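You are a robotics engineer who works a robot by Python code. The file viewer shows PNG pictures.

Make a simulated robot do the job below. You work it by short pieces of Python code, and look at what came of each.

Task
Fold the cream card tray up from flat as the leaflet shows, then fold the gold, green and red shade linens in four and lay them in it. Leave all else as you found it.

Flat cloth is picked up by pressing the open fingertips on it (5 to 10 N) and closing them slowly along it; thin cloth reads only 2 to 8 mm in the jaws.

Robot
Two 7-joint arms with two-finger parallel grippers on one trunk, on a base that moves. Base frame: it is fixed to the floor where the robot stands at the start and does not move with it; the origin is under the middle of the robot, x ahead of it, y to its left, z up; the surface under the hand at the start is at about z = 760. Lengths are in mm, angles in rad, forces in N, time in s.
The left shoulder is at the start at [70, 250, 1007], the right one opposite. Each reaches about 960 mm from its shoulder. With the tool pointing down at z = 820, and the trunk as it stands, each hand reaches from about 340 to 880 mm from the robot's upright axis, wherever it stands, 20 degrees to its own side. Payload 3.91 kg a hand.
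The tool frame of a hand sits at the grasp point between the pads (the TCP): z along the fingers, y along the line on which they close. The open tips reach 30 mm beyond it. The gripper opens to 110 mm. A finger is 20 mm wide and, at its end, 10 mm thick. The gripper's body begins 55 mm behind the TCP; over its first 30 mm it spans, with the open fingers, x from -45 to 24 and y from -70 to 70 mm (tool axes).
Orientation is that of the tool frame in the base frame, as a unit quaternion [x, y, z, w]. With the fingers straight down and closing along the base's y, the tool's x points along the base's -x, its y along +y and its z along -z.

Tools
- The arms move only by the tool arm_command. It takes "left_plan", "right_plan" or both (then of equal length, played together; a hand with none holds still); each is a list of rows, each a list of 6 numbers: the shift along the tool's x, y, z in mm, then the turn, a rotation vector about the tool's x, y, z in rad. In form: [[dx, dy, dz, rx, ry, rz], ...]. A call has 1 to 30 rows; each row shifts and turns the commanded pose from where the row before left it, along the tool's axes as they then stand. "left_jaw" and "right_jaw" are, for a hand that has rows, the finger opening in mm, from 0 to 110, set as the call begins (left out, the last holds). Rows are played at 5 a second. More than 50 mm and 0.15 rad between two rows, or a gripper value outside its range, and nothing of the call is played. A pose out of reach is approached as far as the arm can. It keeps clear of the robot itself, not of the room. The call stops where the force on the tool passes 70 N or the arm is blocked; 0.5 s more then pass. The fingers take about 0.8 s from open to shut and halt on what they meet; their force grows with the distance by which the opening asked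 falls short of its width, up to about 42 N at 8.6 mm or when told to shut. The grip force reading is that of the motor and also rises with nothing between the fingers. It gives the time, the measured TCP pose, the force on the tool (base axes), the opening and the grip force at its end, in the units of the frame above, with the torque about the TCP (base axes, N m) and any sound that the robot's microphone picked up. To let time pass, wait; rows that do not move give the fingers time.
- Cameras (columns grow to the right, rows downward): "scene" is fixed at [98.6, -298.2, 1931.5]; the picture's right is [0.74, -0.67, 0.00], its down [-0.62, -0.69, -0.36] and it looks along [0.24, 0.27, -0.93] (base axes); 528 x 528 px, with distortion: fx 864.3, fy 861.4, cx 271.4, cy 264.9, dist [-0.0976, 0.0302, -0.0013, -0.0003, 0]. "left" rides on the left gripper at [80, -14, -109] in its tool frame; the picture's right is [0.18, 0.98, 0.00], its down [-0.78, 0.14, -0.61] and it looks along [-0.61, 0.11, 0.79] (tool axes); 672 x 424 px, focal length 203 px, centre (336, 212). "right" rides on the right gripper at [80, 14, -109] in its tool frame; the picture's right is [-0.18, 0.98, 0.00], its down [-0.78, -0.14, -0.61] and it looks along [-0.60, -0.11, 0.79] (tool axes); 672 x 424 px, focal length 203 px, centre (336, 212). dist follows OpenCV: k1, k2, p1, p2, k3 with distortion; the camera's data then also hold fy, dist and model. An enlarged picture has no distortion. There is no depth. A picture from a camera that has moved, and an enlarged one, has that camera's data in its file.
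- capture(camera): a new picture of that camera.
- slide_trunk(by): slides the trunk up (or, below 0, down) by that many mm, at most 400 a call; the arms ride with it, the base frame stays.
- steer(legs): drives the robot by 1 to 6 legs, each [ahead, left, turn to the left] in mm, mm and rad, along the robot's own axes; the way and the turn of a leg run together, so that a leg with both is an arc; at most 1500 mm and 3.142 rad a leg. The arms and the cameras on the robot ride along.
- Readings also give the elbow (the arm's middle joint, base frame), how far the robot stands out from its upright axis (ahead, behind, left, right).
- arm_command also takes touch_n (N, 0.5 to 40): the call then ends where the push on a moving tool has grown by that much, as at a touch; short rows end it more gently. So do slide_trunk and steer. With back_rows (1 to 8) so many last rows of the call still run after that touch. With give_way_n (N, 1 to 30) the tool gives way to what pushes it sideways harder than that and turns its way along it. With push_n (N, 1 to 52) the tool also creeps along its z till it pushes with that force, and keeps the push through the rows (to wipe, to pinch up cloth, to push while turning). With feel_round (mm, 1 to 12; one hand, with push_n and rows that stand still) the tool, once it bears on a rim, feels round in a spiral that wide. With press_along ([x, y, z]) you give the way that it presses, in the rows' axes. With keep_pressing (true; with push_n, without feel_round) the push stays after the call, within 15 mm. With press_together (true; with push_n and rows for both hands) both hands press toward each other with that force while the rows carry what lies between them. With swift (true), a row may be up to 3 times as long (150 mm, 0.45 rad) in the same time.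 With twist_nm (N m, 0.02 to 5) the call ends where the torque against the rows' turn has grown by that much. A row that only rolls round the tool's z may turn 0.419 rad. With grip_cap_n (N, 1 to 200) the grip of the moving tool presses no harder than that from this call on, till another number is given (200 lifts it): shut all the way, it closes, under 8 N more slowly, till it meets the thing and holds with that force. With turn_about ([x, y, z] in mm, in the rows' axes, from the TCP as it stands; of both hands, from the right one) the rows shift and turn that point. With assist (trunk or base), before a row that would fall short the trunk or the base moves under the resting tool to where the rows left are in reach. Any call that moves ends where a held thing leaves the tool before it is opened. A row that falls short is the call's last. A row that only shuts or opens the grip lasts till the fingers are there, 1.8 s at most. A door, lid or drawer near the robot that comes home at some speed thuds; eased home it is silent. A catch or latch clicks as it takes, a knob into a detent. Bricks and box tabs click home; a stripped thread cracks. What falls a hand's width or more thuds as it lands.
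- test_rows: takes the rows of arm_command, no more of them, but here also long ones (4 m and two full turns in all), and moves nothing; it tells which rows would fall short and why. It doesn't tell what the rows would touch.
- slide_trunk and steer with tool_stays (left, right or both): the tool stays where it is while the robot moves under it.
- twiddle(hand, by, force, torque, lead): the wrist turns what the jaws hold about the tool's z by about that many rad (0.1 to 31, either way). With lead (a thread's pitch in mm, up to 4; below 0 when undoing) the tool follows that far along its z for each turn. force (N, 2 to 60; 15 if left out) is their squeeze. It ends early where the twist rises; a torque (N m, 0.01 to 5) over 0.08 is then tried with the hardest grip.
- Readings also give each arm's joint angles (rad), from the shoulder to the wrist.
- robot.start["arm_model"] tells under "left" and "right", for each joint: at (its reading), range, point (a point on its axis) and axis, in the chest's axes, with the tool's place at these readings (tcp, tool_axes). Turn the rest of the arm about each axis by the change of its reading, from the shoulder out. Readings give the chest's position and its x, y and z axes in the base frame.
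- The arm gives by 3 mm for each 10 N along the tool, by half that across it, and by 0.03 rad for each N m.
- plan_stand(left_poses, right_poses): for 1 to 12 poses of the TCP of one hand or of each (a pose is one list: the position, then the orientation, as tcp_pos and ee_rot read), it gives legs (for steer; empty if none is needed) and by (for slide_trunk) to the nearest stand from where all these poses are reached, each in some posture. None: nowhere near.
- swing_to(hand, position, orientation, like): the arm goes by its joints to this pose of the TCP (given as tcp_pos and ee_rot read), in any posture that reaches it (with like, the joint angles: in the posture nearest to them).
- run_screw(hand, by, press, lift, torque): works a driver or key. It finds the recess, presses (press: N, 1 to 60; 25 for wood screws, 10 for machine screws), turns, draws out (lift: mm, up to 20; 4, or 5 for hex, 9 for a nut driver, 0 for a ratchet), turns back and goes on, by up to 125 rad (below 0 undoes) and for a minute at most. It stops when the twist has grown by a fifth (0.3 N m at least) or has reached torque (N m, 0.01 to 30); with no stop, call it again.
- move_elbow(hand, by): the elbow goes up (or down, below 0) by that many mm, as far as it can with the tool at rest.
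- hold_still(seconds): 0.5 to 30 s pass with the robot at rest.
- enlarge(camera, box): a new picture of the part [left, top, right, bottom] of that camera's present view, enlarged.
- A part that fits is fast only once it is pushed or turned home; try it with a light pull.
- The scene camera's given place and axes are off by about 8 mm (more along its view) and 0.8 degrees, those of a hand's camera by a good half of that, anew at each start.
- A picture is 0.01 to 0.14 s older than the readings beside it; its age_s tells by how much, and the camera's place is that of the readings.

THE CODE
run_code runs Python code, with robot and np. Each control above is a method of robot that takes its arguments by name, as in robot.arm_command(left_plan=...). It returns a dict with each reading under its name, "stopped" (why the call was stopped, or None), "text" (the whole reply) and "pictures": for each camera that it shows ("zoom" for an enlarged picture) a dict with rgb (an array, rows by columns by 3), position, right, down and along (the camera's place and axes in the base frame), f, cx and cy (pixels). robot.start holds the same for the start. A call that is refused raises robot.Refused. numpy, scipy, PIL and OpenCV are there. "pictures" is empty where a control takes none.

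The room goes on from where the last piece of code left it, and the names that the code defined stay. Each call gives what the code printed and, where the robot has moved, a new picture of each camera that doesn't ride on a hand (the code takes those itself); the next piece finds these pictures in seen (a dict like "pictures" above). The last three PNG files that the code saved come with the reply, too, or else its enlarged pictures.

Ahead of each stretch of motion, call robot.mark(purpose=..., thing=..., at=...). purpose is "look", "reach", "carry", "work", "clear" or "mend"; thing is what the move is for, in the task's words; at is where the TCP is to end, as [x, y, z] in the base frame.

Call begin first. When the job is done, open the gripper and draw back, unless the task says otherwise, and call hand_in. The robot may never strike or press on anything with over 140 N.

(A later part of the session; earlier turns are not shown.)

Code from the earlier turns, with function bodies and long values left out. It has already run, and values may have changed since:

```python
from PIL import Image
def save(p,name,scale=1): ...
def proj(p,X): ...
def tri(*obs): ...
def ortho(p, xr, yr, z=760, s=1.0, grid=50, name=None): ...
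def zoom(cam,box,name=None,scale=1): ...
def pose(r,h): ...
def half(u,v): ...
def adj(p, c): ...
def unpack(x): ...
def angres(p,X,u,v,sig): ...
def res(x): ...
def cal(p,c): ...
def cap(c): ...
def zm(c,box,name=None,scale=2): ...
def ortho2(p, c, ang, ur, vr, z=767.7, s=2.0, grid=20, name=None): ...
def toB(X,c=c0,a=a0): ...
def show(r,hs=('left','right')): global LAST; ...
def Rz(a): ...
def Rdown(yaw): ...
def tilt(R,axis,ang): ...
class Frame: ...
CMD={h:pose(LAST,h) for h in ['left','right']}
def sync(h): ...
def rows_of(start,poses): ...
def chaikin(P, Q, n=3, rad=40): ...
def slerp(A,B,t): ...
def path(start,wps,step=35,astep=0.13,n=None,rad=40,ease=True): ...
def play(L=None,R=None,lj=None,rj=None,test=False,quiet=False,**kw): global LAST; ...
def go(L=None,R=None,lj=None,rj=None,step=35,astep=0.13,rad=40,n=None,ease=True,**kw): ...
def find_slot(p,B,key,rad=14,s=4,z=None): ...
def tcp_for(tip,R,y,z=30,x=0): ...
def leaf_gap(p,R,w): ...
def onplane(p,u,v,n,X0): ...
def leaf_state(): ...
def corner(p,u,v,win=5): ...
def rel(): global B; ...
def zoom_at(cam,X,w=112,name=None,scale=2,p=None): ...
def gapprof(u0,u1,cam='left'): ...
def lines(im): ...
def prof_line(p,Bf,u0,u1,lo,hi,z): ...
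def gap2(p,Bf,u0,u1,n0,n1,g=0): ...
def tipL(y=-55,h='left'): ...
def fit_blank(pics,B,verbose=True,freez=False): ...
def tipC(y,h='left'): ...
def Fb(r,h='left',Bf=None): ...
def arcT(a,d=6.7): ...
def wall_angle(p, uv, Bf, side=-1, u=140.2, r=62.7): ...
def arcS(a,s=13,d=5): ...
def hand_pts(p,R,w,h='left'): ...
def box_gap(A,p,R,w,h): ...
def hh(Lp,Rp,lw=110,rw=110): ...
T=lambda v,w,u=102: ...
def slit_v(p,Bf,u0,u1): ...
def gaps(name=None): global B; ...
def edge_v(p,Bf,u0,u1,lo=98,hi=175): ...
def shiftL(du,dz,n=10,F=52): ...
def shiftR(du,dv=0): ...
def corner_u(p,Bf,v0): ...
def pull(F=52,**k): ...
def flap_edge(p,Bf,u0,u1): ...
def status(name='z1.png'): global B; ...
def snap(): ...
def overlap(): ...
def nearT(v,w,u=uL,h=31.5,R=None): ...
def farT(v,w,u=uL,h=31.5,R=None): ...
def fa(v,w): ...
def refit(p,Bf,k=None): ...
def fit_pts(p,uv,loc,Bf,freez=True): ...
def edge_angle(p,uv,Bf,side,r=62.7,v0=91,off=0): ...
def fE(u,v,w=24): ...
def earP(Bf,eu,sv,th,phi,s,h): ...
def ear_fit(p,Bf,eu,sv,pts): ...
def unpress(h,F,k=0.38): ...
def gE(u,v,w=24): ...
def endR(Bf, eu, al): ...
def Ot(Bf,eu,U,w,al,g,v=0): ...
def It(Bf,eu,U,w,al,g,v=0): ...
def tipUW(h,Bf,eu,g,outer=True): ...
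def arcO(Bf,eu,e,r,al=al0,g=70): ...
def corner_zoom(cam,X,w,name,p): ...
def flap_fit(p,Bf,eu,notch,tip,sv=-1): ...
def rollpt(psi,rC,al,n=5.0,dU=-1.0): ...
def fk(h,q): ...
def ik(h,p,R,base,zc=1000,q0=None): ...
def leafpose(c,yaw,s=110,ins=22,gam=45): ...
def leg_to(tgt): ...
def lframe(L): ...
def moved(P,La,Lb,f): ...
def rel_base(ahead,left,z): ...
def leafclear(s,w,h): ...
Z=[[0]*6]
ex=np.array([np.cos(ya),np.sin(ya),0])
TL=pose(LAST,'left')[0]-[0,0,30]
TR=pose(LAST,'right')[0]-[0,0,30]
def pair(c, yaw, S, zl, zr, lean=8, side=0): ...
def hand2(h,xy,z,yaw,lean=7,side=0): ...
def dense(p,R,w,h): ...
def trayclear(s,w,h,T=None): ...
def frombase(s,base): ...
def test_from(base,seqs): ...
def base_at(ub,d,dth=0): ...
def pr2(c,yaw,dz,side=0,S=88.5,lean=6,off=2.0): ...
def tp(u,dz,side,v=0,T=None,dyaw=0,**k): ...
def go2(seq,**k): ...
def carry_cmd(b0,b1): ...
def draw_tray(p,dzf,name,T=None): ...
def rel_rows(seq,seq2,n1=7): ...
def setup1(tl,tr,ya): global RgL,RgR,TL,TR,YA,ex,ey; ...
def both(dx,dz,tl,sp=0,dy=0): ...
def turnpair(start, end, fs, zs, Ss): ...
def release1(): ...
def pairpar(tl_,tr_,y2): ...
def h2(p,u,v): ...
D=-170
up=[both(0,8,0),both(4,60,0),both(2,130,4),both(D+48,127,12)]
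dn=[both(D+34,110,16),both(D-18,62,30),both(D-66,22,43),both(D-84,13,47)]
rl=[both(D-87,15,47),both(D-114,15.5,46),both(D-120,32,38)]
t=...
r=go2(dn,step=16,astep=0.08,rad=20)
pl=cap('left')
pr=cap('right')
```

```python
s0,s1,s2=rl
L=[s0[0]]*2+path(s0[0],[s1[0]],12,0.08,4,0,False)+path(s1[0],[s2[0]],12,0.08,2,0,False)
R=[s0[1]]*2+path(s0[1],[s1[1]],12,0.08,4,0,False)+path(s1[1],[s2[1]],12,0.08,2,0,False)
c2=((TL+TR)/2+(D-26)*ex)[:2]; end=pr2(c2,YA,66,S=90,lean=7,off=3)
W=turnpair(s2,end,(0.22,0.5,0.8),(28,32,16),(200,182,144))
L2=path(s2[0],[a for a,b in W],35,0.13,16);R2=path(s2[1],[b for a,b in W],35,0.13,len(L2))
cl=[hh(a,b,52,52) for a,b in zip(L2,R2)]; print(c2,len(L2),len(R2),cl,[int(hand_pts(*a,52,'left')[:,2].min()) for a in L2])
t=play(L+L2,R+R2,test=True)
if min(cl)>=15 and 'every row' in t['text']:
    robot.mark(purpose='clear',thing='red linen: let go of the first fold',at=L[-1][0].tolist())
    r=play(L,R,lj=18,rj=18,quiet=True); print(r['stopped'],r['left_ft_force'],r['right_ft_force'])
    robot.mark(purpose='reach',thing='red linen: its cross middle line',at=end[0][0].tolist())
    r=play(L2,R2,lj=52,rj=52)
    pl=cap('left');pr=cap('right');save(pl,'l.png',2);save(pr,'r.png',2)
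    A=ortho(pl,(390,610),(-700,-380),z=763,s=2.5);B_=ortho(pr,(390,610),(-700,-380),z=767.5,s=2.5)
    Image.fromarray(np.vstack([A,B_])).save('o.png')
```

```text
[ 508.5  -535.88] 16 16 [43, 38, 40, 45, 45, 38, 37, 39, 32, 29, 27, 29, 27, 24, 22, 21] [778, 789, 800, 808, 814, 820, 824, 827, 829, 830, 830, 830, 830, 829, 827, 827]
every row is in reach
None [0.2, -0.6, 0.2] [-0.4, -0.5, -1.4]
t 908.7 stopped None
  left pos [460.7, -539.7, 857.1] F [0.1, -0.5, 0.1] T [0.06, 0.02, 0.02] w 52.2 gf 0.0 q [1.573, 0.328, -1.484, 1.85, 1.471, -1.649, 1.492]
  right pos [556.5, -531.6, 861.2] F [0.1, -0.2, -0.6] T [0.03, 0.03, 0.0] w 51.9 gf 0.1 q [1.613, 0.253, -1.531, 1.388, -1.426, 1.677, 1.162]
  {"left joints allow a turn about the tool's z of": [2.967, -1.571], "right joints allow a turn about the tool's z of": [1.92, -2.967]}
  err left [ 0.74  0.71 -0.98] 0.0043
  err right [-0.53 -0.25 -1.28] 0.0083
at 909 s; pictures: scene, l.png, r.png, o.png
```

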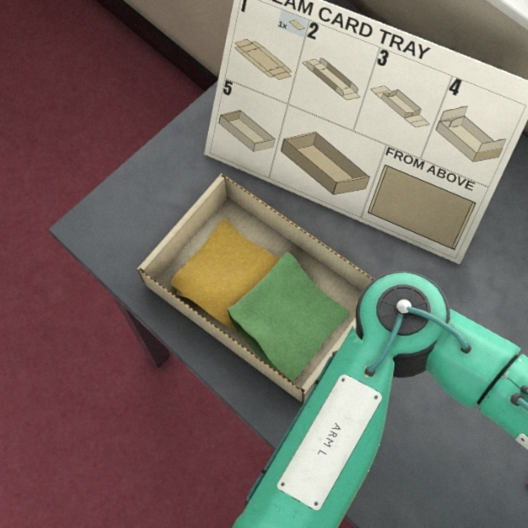

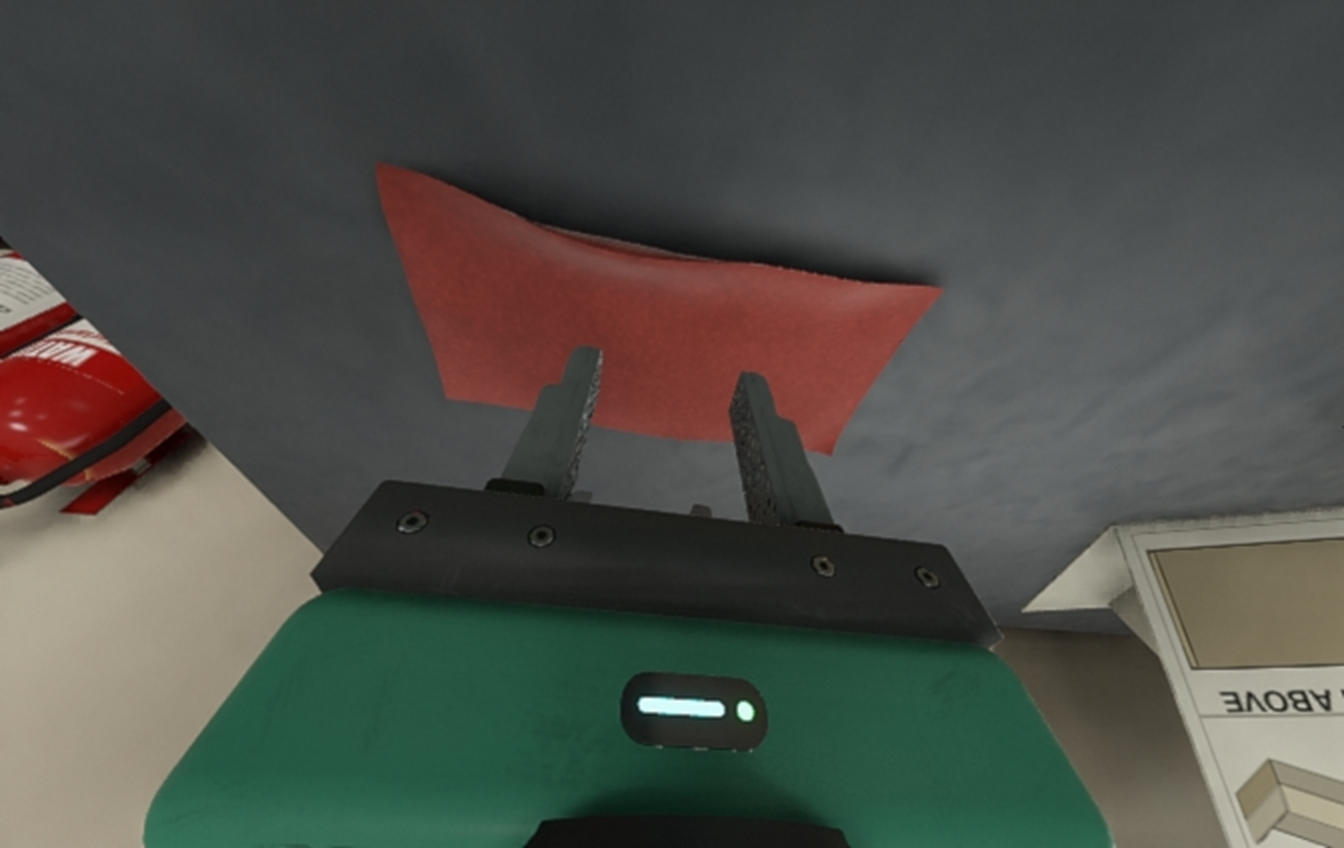

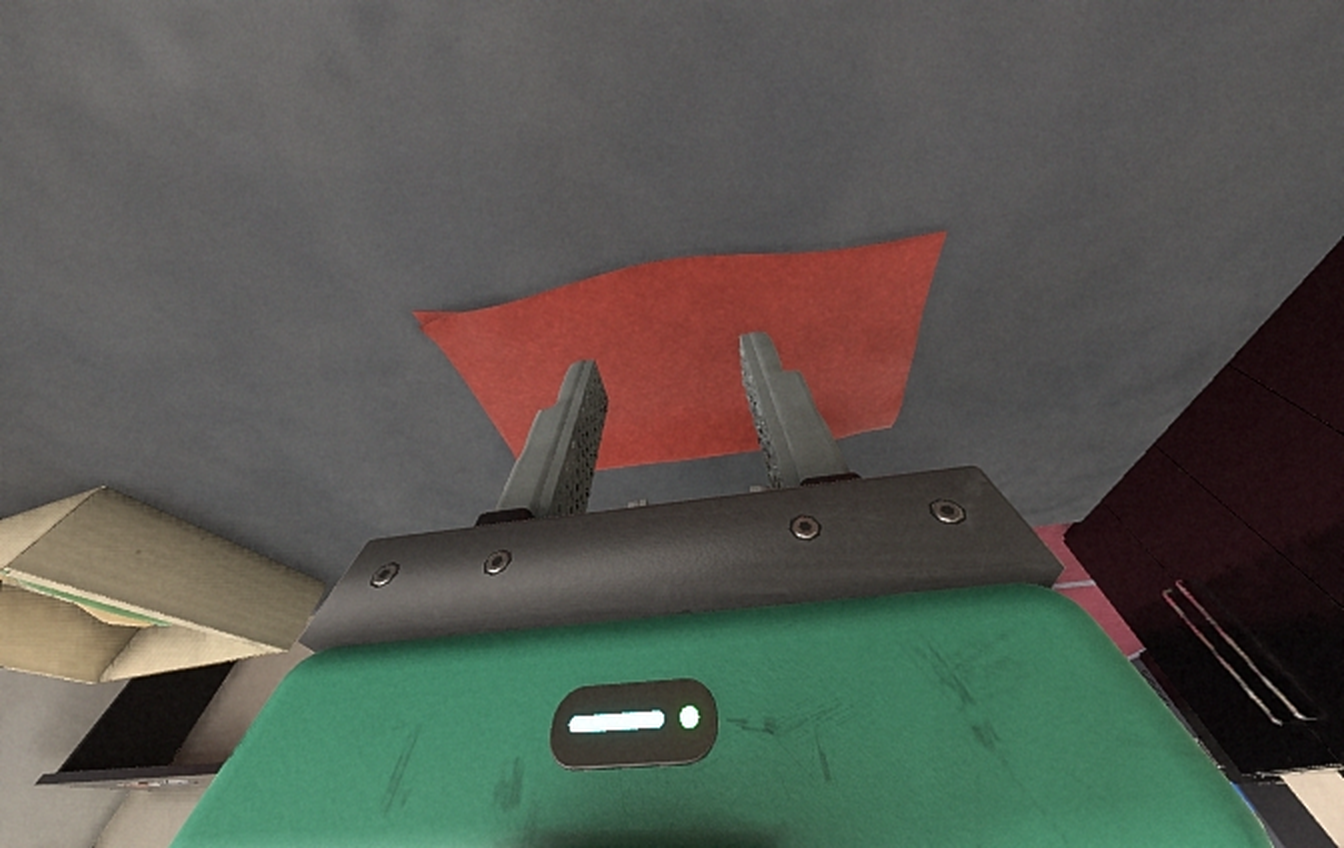

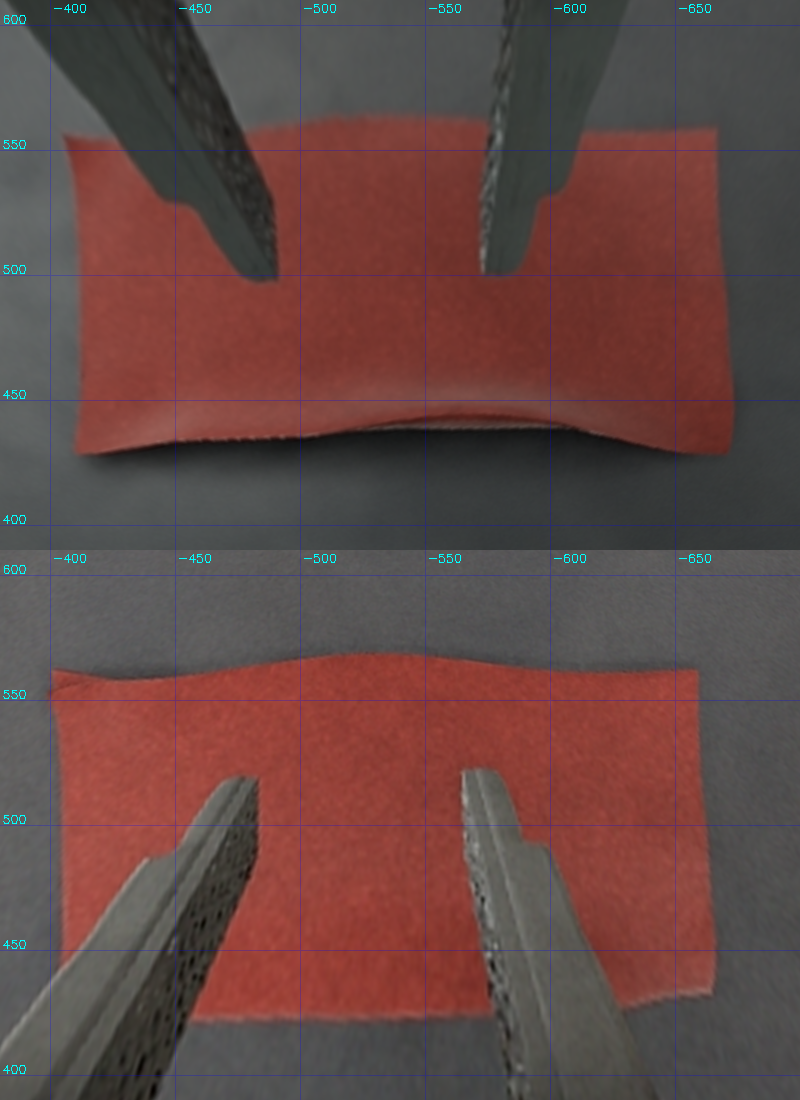

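```python
y2=0.035; tl_=np.array([445.0,-541.0]); tr_=np.array([541.0,-532.2])
c2,S2,off2=pairpar(tl_,tr_,y2); print(c2,S2,off2)
e2_=np.array([np.cos(y2),np.sin(y2),0])
P_=lambda dz: pr2(c2,y2,dz,S=S2,lean=7,off=off2)
sh=lambda s,d:(s[0]+d*e2_,s[1])
Lw=[sh(P_(40)[0],18),sh(P_(20)[0],17),sh(P_(8)[0],15),sh(P_(4.5)[0],13),sh(P_(4)[0],10),sh(P_(3.5)[0],5),sh(P_(3.5)[0],0)]
Rw=[sh(P_(36)[1],9),sh(P_(14)[1],3),P_(3)[1],P_(0)[1],P_(0)[1],P_(0)[1],P_(0)[1]]
Lw=[sh(P_(58)[0],19)]+Lw; Rw=[sh(P_(56)[1],11)]+Rw
cl=[hh(a,b,52,52) for a,b in zip(Lw,Rw)]; print(cl)
t=play(Lw,Rw,test=True)
if min(cl)>=11 and 'every row' in t['text']:
    robot.mark(purpose='reach',thing='red linen: smooth the fold and set the fingertips on its cross middle line',at=P_(0)[0][0].tolist())
    r=play(Lw,Rw)
    pl=cap('left');pr=cap('right');save(pl,'l.png',2)
    a=zm('left',[230,110,450,230],'z.png',2)
    A=ortho(pl,(390,610),(-700,-380),z=763,s=2.5);B_=ortho(pr,(390,610),(-700,-380),z=767.5,s=2.5)
    Image.fromarray(np.vstack([A,B_])).save('o.png')
```

```text
[ 493.  -536.6] 96.24914312277306 2.71764825409519
[19, 18, 13, 12, 15, 17, 22, 27]
every row is in reach
t 910.7 stopped None
  left pos [441.6, -540.2, 794.8] F [0.2, -0.4, -0.1] T [0.06, 0.02, 0.02] w 52.2 gf 0.0 q [1.478, 0.335, -1.548, 1.904, 1.36, -1.595, 1.552]
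  right pos [544.8, -532.2, 796.4] F [-0.4, -0.1, 2.8] T [-0.03, 0.01, -0.02] w 51.9 gf 0.2 q [1.529, 0.269, -1.58, 1.435, -1.496, 1.593, 1.185]
  {"left joints allow a turn about the tool's z of": [2.967, -1.571], "right joints allow a turn about the tool's z of": [1.745, -2.967]}
  err left [ 0.25  0.93 -0.78] 0.0069
  err right [ 0.15 -0.13 -0.08] 0.0044
at 911 s; pictures: scene, l.png, z.png, o.png
```

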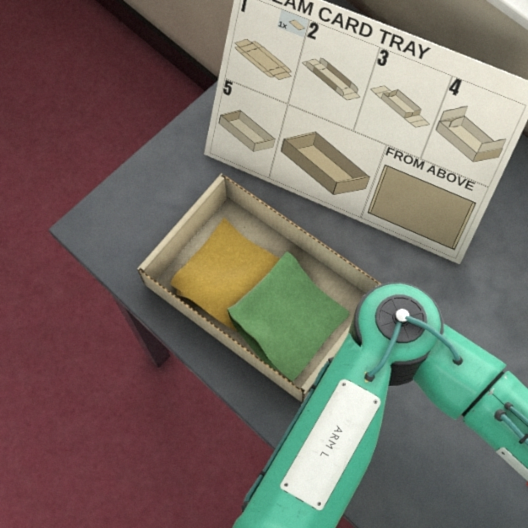

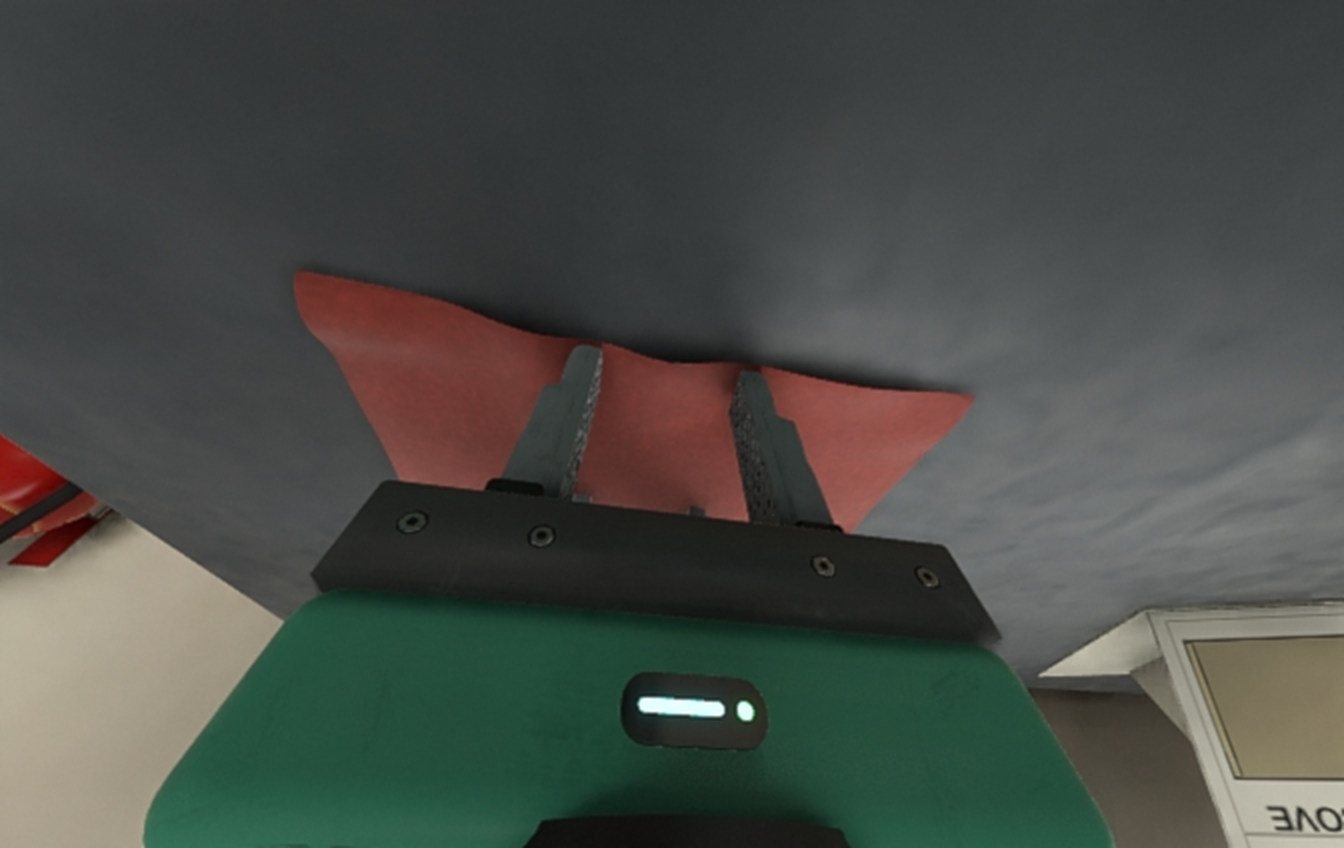

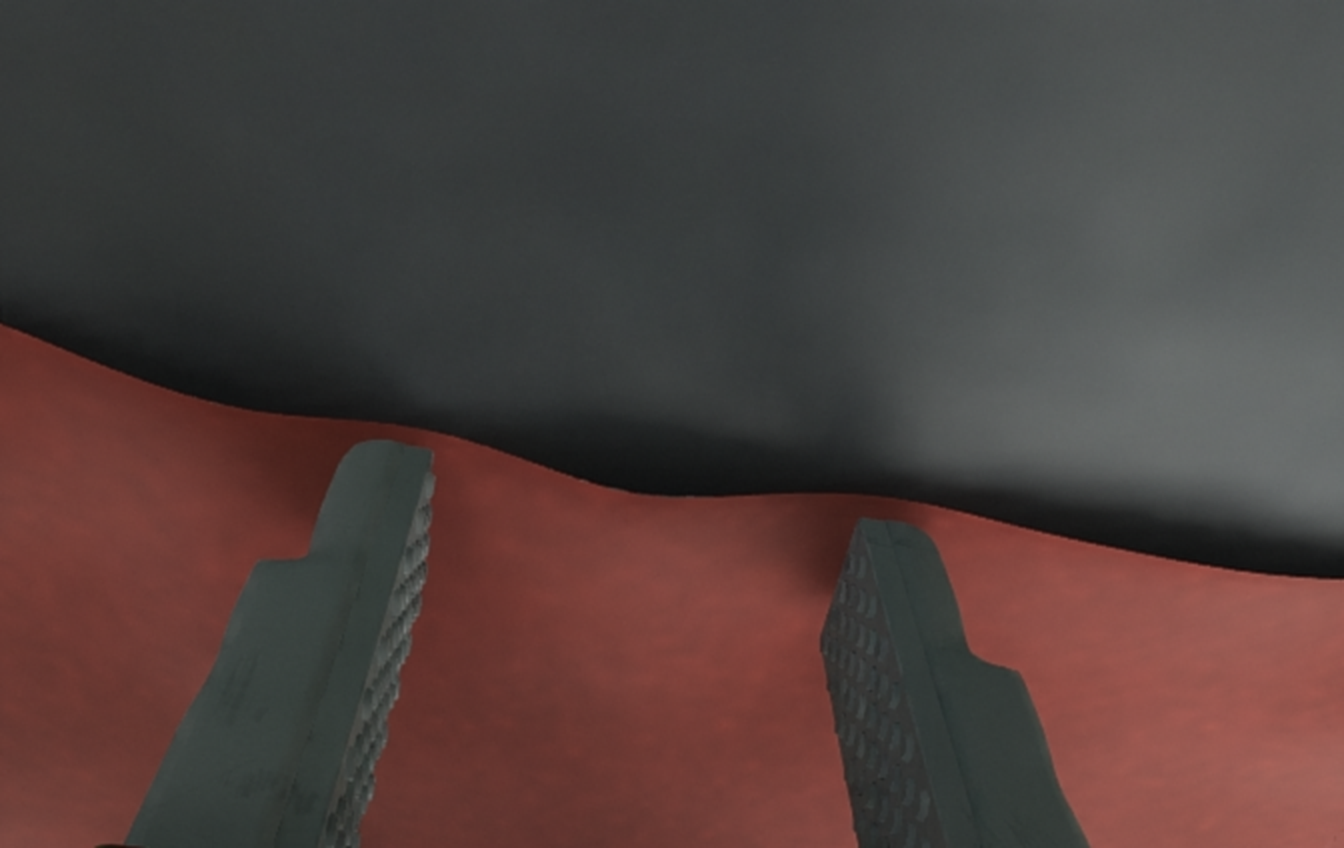

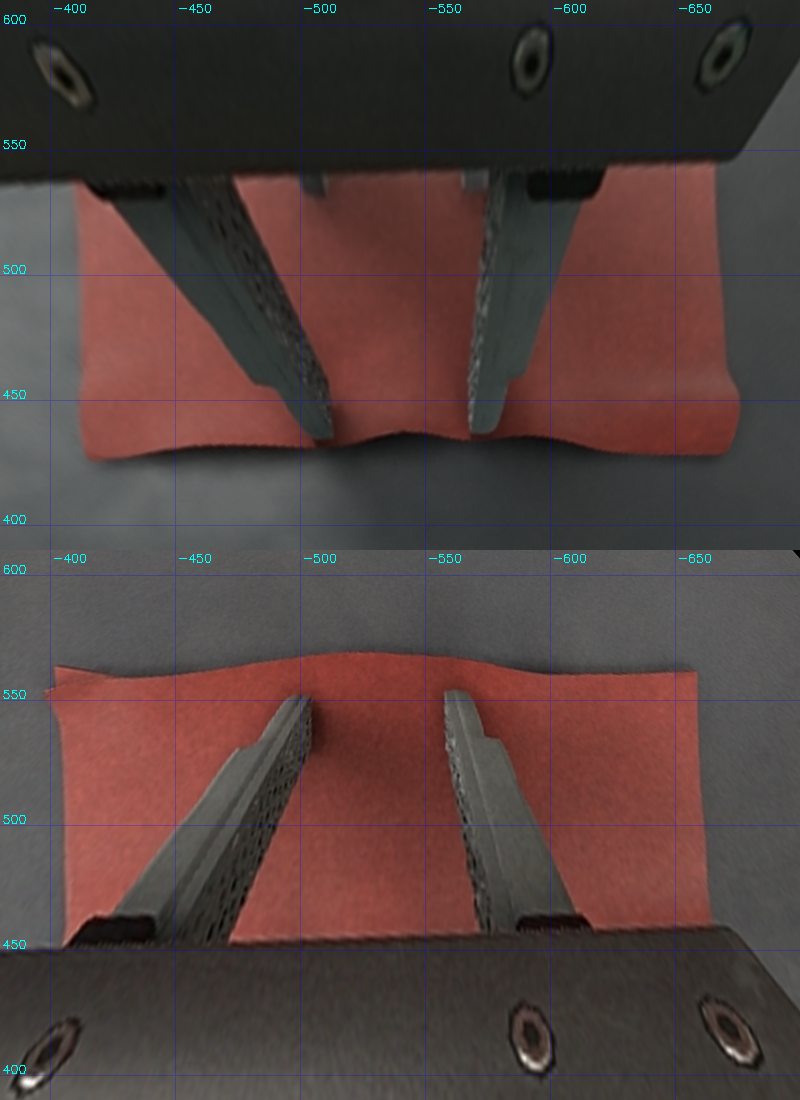

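```python
tl_=tl_+[4,-0.5]; c2,S2,off2=pairpar(tl_,tr_,y2); print(c2,S2,off2)
robot.mark(purpose='work',thing='red linen: pinch the cross middle line for the second fold',at=P_(0)[0][0].tolist())
r=play([P_(2)[0]],[CMD['right']],quiet=True)
r=robot.arm_command(left_plan=Z*3,right_plan=Z*3,push_n=7.5); show(r)
if min(r['left_ft_force'][2],r['right_ft_force'][2])>4.5:
    r=robot.arm_command(left_plan=Z*8,right_plan=Z*8,push_n=7,left_jaw=0,right_jaw=0,grip_cap_n=7.5); show(r)
pl=cap('left');pr=cap('right');save(pl,'l.png',2);save(pr,'r.png',2)
a=zm('left',[270,130,410,220],'z.png',2)
```

```text
[ 495.   -536.85] 92.26908929998127 3.0374808539347344
t 912.3 stopped None
  left pos [445.8, -541.1, 791.8] F [-1.4, 0.1, 9.0] T [0.14, 0.12, 0.03] w 52.2 gf 0.0 q [1.471, 0.332, -1.55, 1.888, 1.353, -1.587, 1.538]
  right pos [544.4, -532.2, 796.2] F [1.4, -0.1, 7.8] T [-0.07, -0.09, 0.02] w 51.9 gf 0.0 q [1.527, 0.269, -1.58, 1.436, -1.499, 1.592, 1.185]
  {'left_mean force': [-0.57, -0.07, 4.62], 'right_mean force': [0.61, -0.15, 5.25], "left joints allow a turn about the tool's z of": [2.967, -1.571], "right joints allow a turn about the tool's z of": [1.745, -2.967]}
t 917.5 stopped None
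  left pos [446.4, -541.1, 792.0] F [0.8, -1.3, 5.6] T [0.06, 0.0, 0.01] w 2.0 gf 9.2 q [1.47, 0.333, -1.545, 1.888, 1.351, -1.588, 1.536]
  right pos [544.1, -532.3, 796.1] F [0.3, 0.0, 7.4] T [0.03, -0.04, 0.0] w 2.2 gf 8.6 q [1.527, 0.272, -1.578, 1.442, -1.503, 1.587, 1.187]
  {'left_mean force': [0.94, -1.22, 7.13], 'right_mean force': [-0.07, -0.21, 7.08], "left joints allow a turn about the tool's z of": [2.967, -1.571], "right joints allow a turn about the tool's z of": [1.745, -2.967]}
at 918 s; pictures: scene, l.png, r.png, z.png
```

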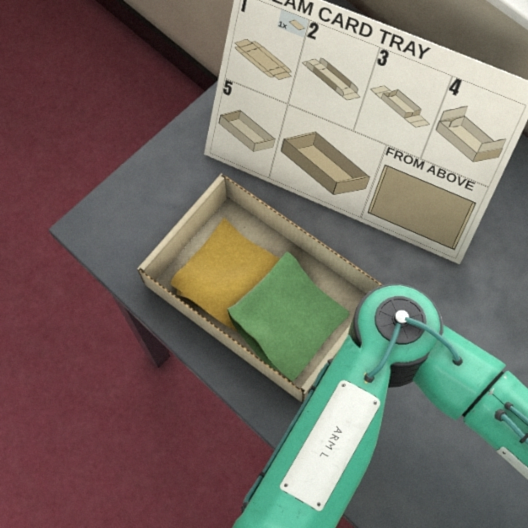

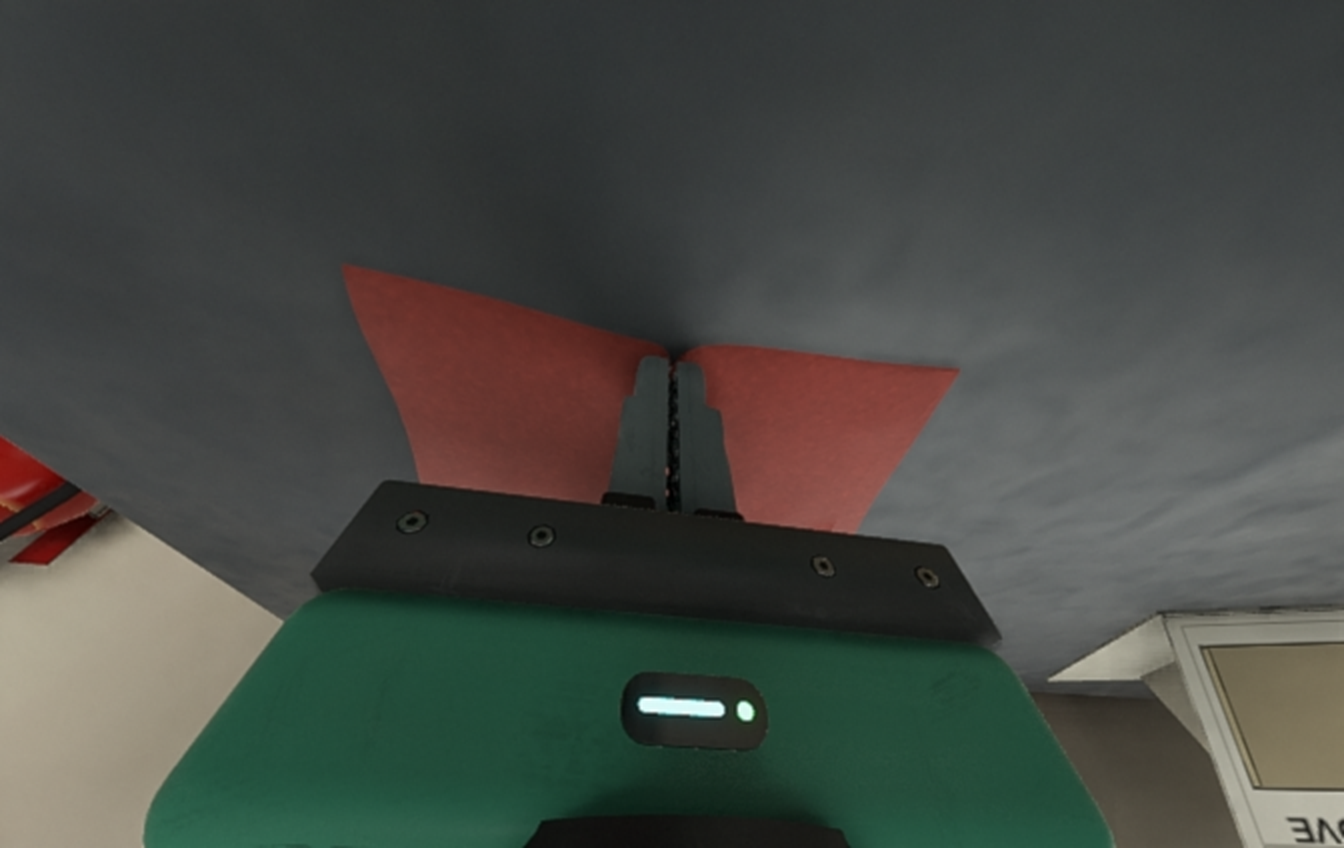

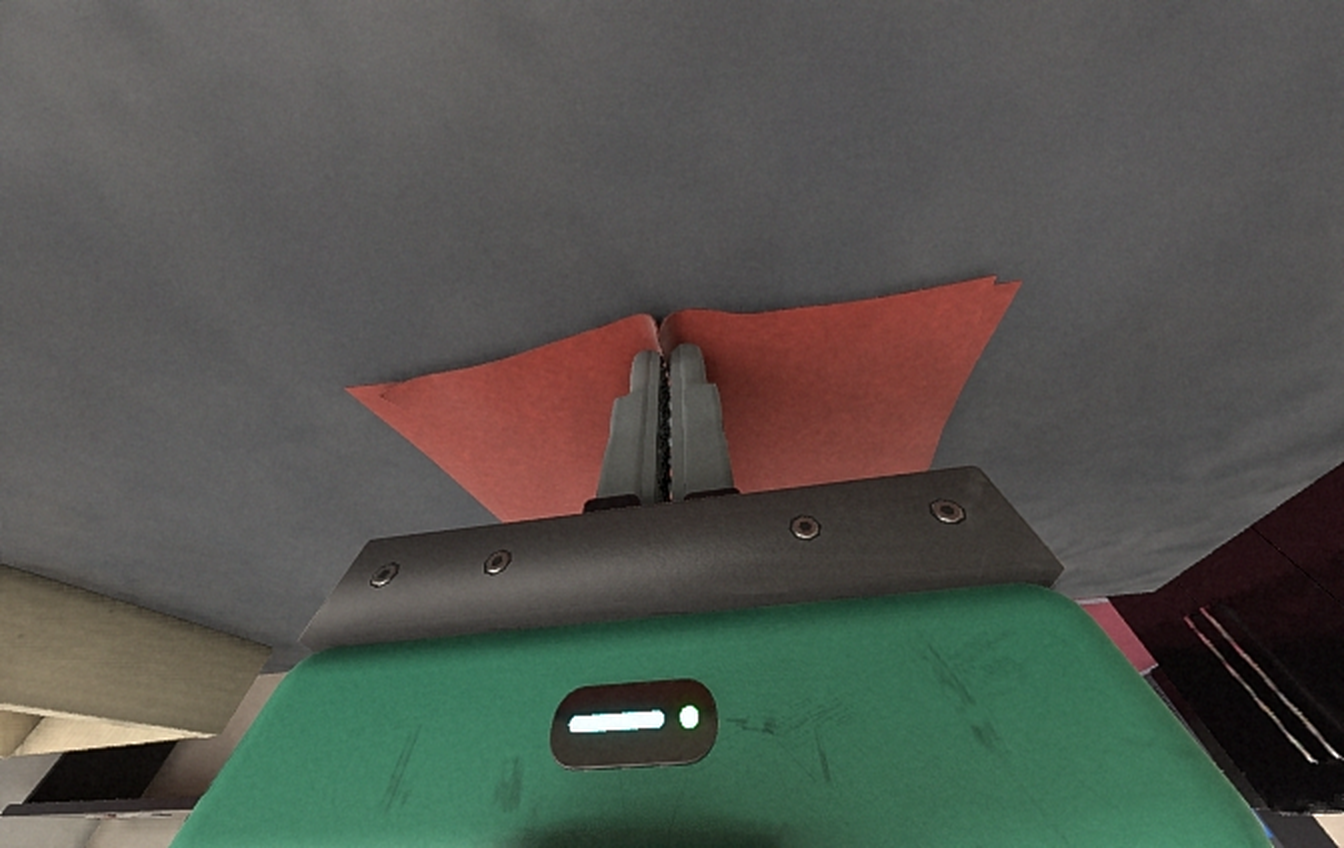

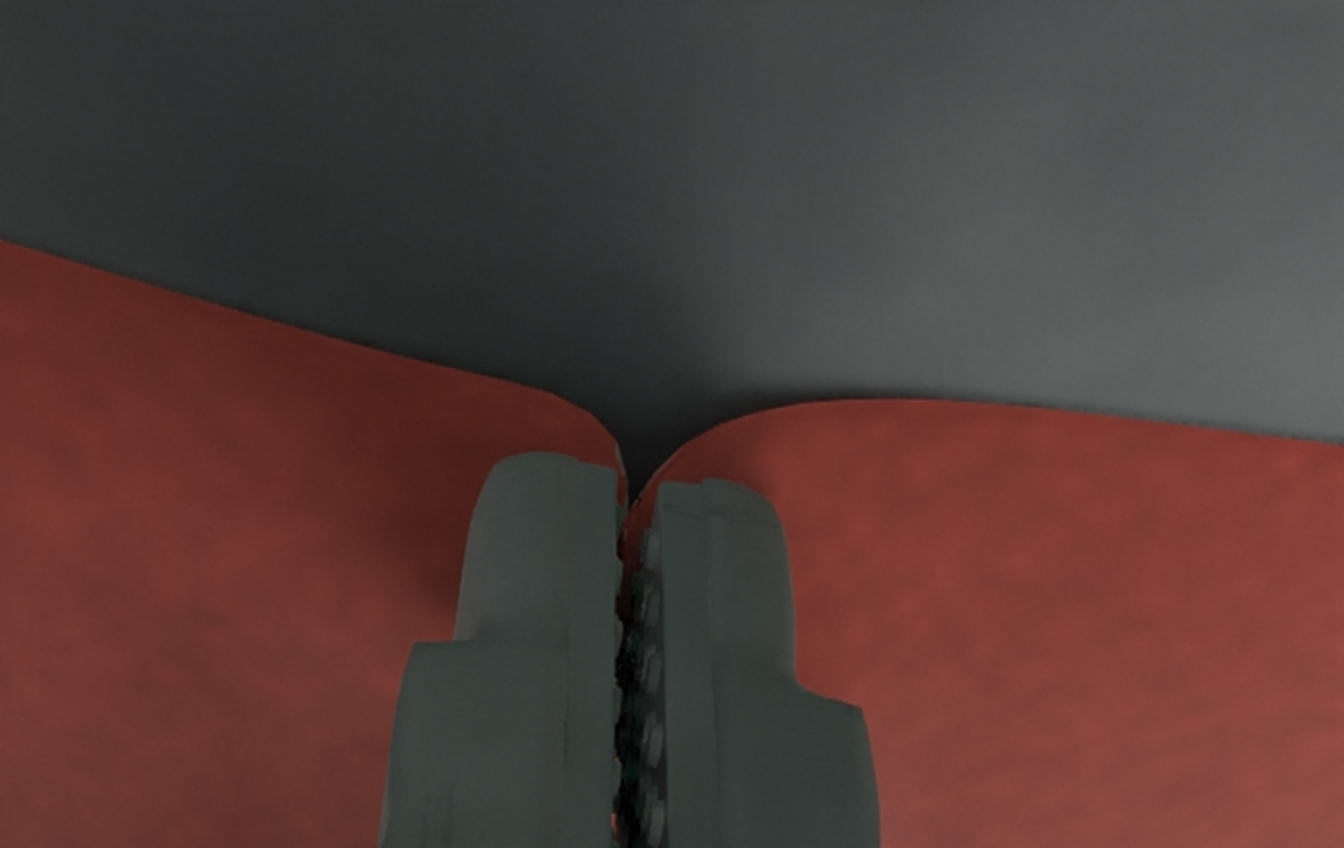

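```python
b=zm('right',[290,140,370,200],'r.png',2)
B_=ortho(pr,(500,600),(-680,-390),z=767.5,s=4,name='o.png')
```

```text
at 918 s; pictures: r.png, o.png
```

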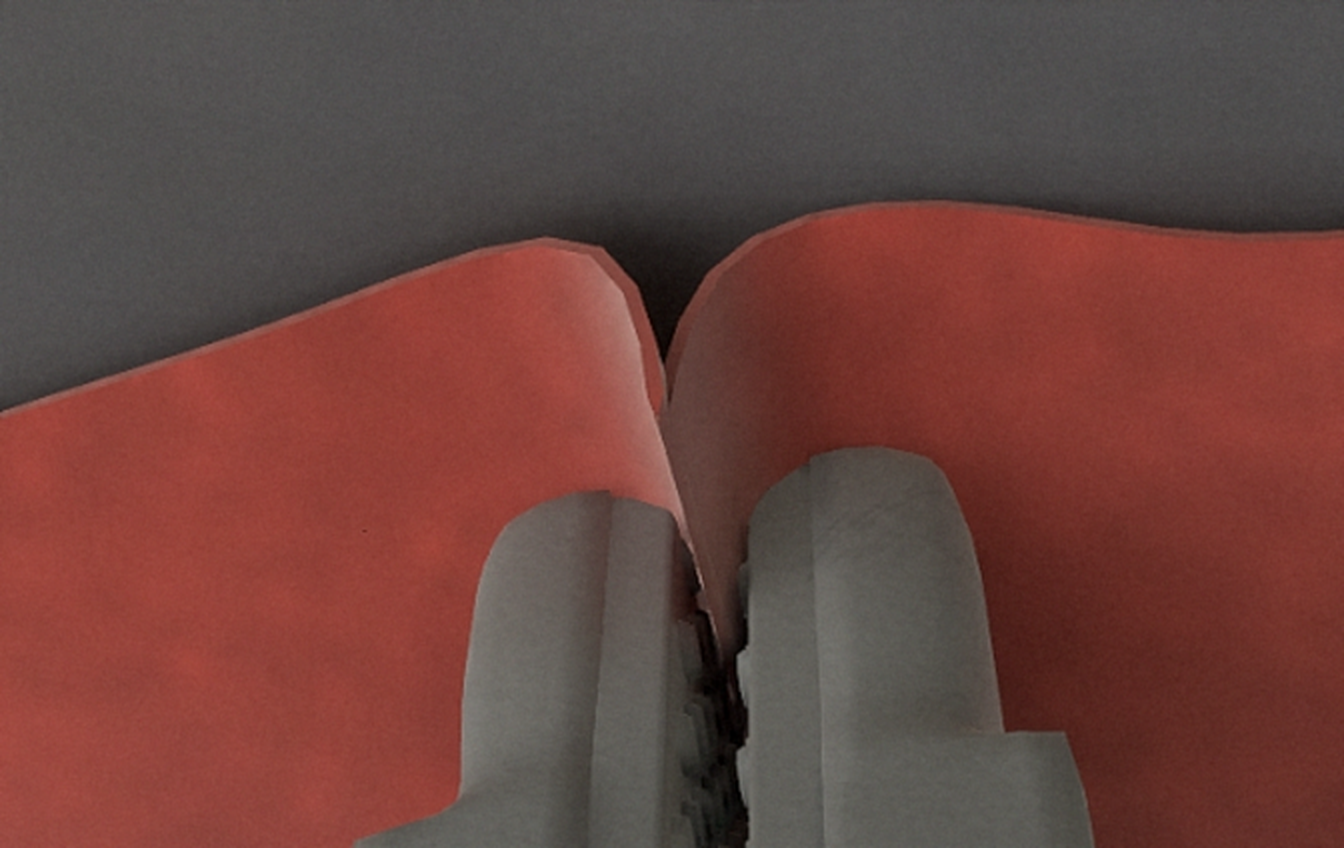

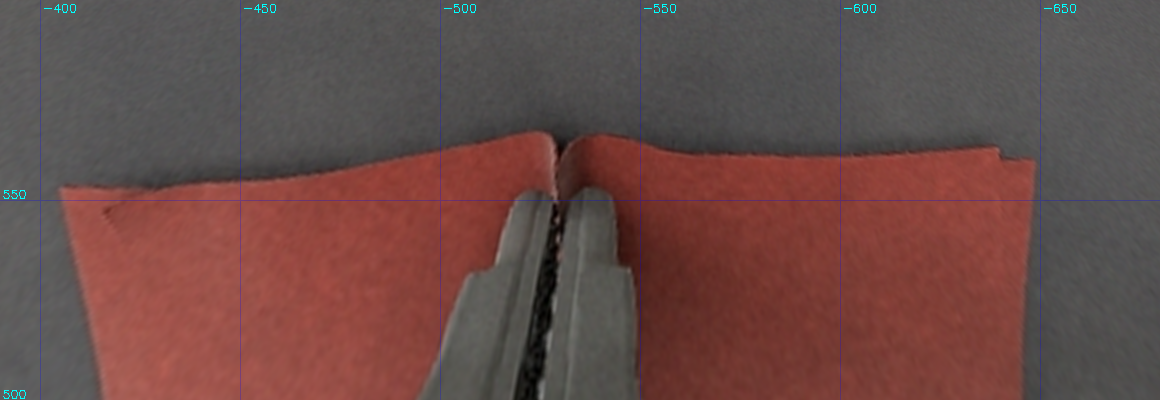

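```python
unpress('right',7.3,0.49)
robot.mark(purpose='work',thing='red linen: try the pinch with a light lift',at=P_(7)[1][0].tolist())
r=play(R=[P_(7)[1]])
pr=cap('right')
b=zm('right',[290,140,370,200],'r.png',2)
B_=ortho(pr,(500,600),(-680,-390),z=767.5,s=4,name='o.png')
```

```text
t 918.2 stopped None
  right pos [543.9, -532.4, 803.1] F [-0.3, -0.2, -0.6] T [0.02, 0.02, 0.0] w 2.2 gf 8.7 q [1.536, 0.272, -1.573, 1.442, -1.491, 1.599, 1.187]
  {"right joints allow a turn about the tool's z of": [1.745, -2.793]}
  err right [-0.75 -0.33 -0.38] 0.0047
at 918 s; pictures: scene, r.png, o.png
```

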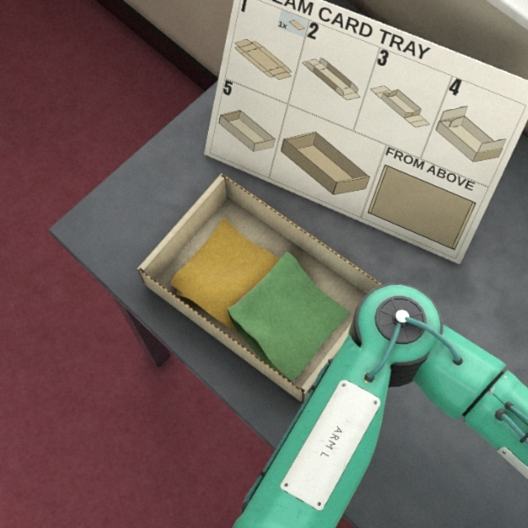

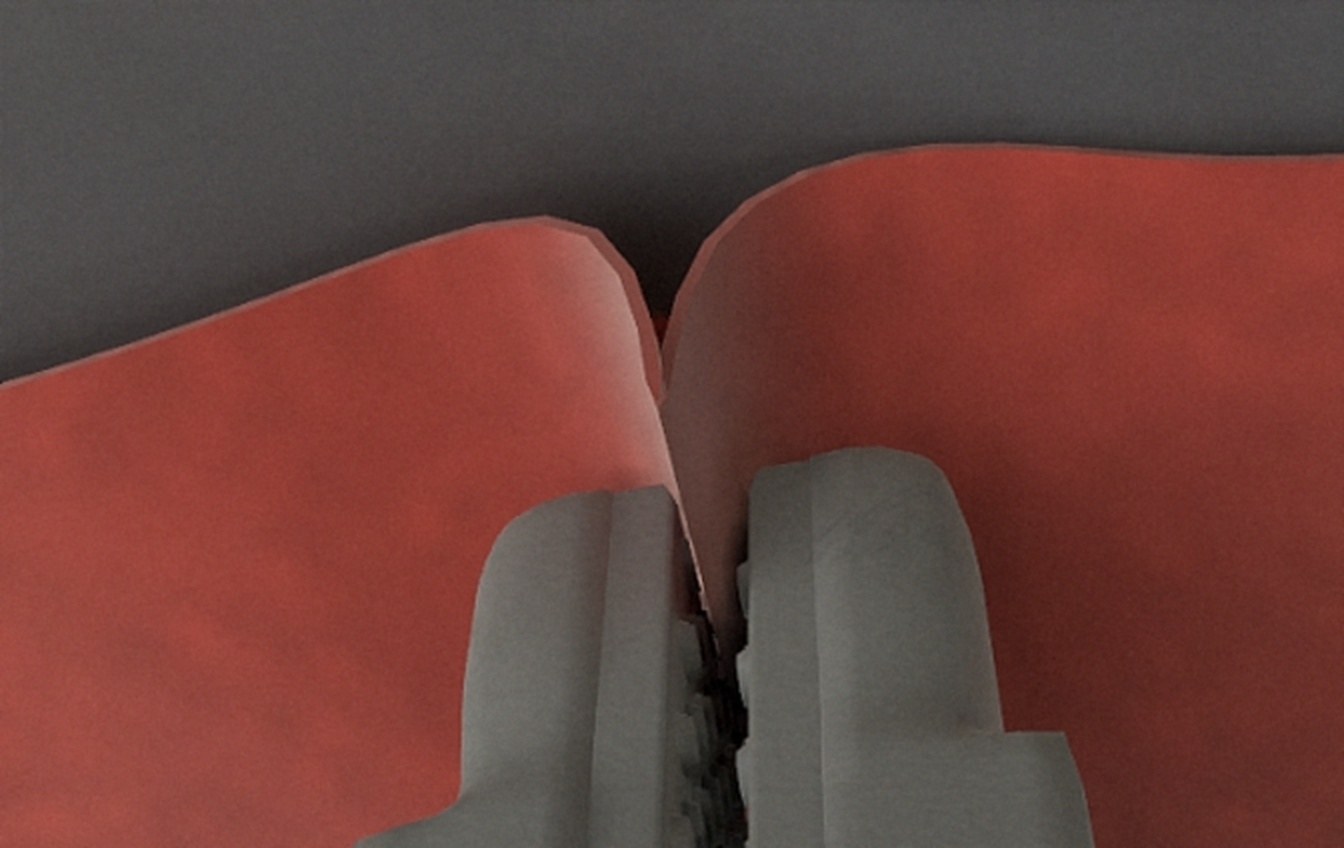

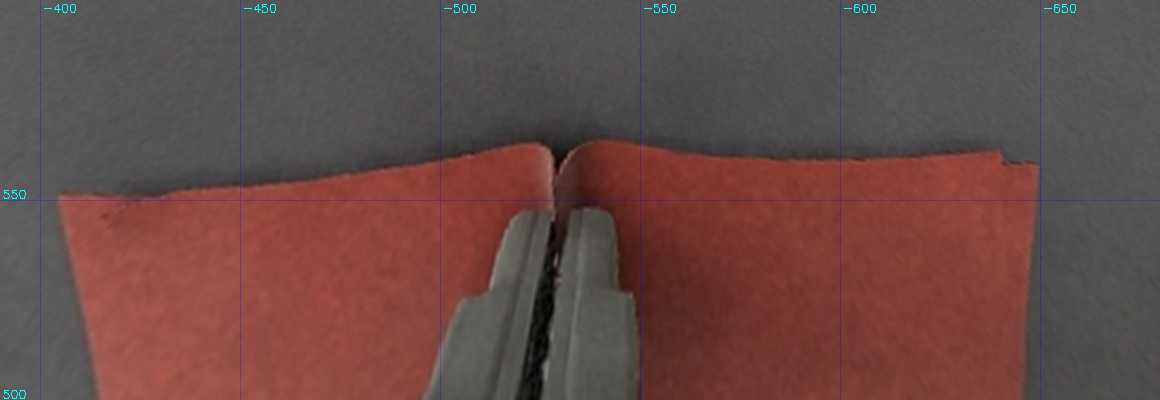

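```python
unpress('left',6.5,0.42)
robot.mark(purpose='mend',thing='red linen: tent up both layers for a new pinch',at=P_(0)[1][0].tolist())
lp=pr2(c2,y2,18,S=S2,lean=15,off=off2)[0]; rp=sh(pr2(c2,y2,8,S=S2,lean=3,off=off2)[1],3)
print(hh(lp,rp,4,48))
t=go(L=[lp],R=[rp],test=True)
if 'every row' in t['text']:
    r=go(L=[lp],R=[rp],step=10,astep=0.05,lj=0,rj=48,grip_cap_n=18)
    pr=cap('right');pl=cap('left');save(pr,'r.png',2)
    b=zm('right',[270,120,390,210],'z.png',2)
    B_=ortho(pr,(480,600),(-680,-390),z=767.5,s=4,name='o.png')
```

```text
33
every row is in reach
t 919.2 stopped None
  left pos [441.4, -541.8, 809.1] F [0.0, -0.1, -0.2] T [0.02, -0.01, 0.02] w 2.0 gf 18.1 q [1.504, 0.335, -1.555, 1.976, 1.248, -1.604, 1.62]
  right pos [545.1, -531.8, 805.1] F [-0.1, -0.4, -0.8] T [0.05, 0.0, 0.0] w 47.7 gf 0.0 q [1.548, 0.283, -1.581, 1.485, -1.541, 1.569, 1.218]
  {"left joints allow a turn about the tool's z of": [2.967, -1.571], "right joints allow a turn about the tool's z of": [1.745, -4.189]}
  err left [ 0.16 -0.03 -0.18] 0.0035
  err right [-0.47  0.24  0.44] 0.0058
at 919 s; pictures: scene, r.png, z.png, o.png
```

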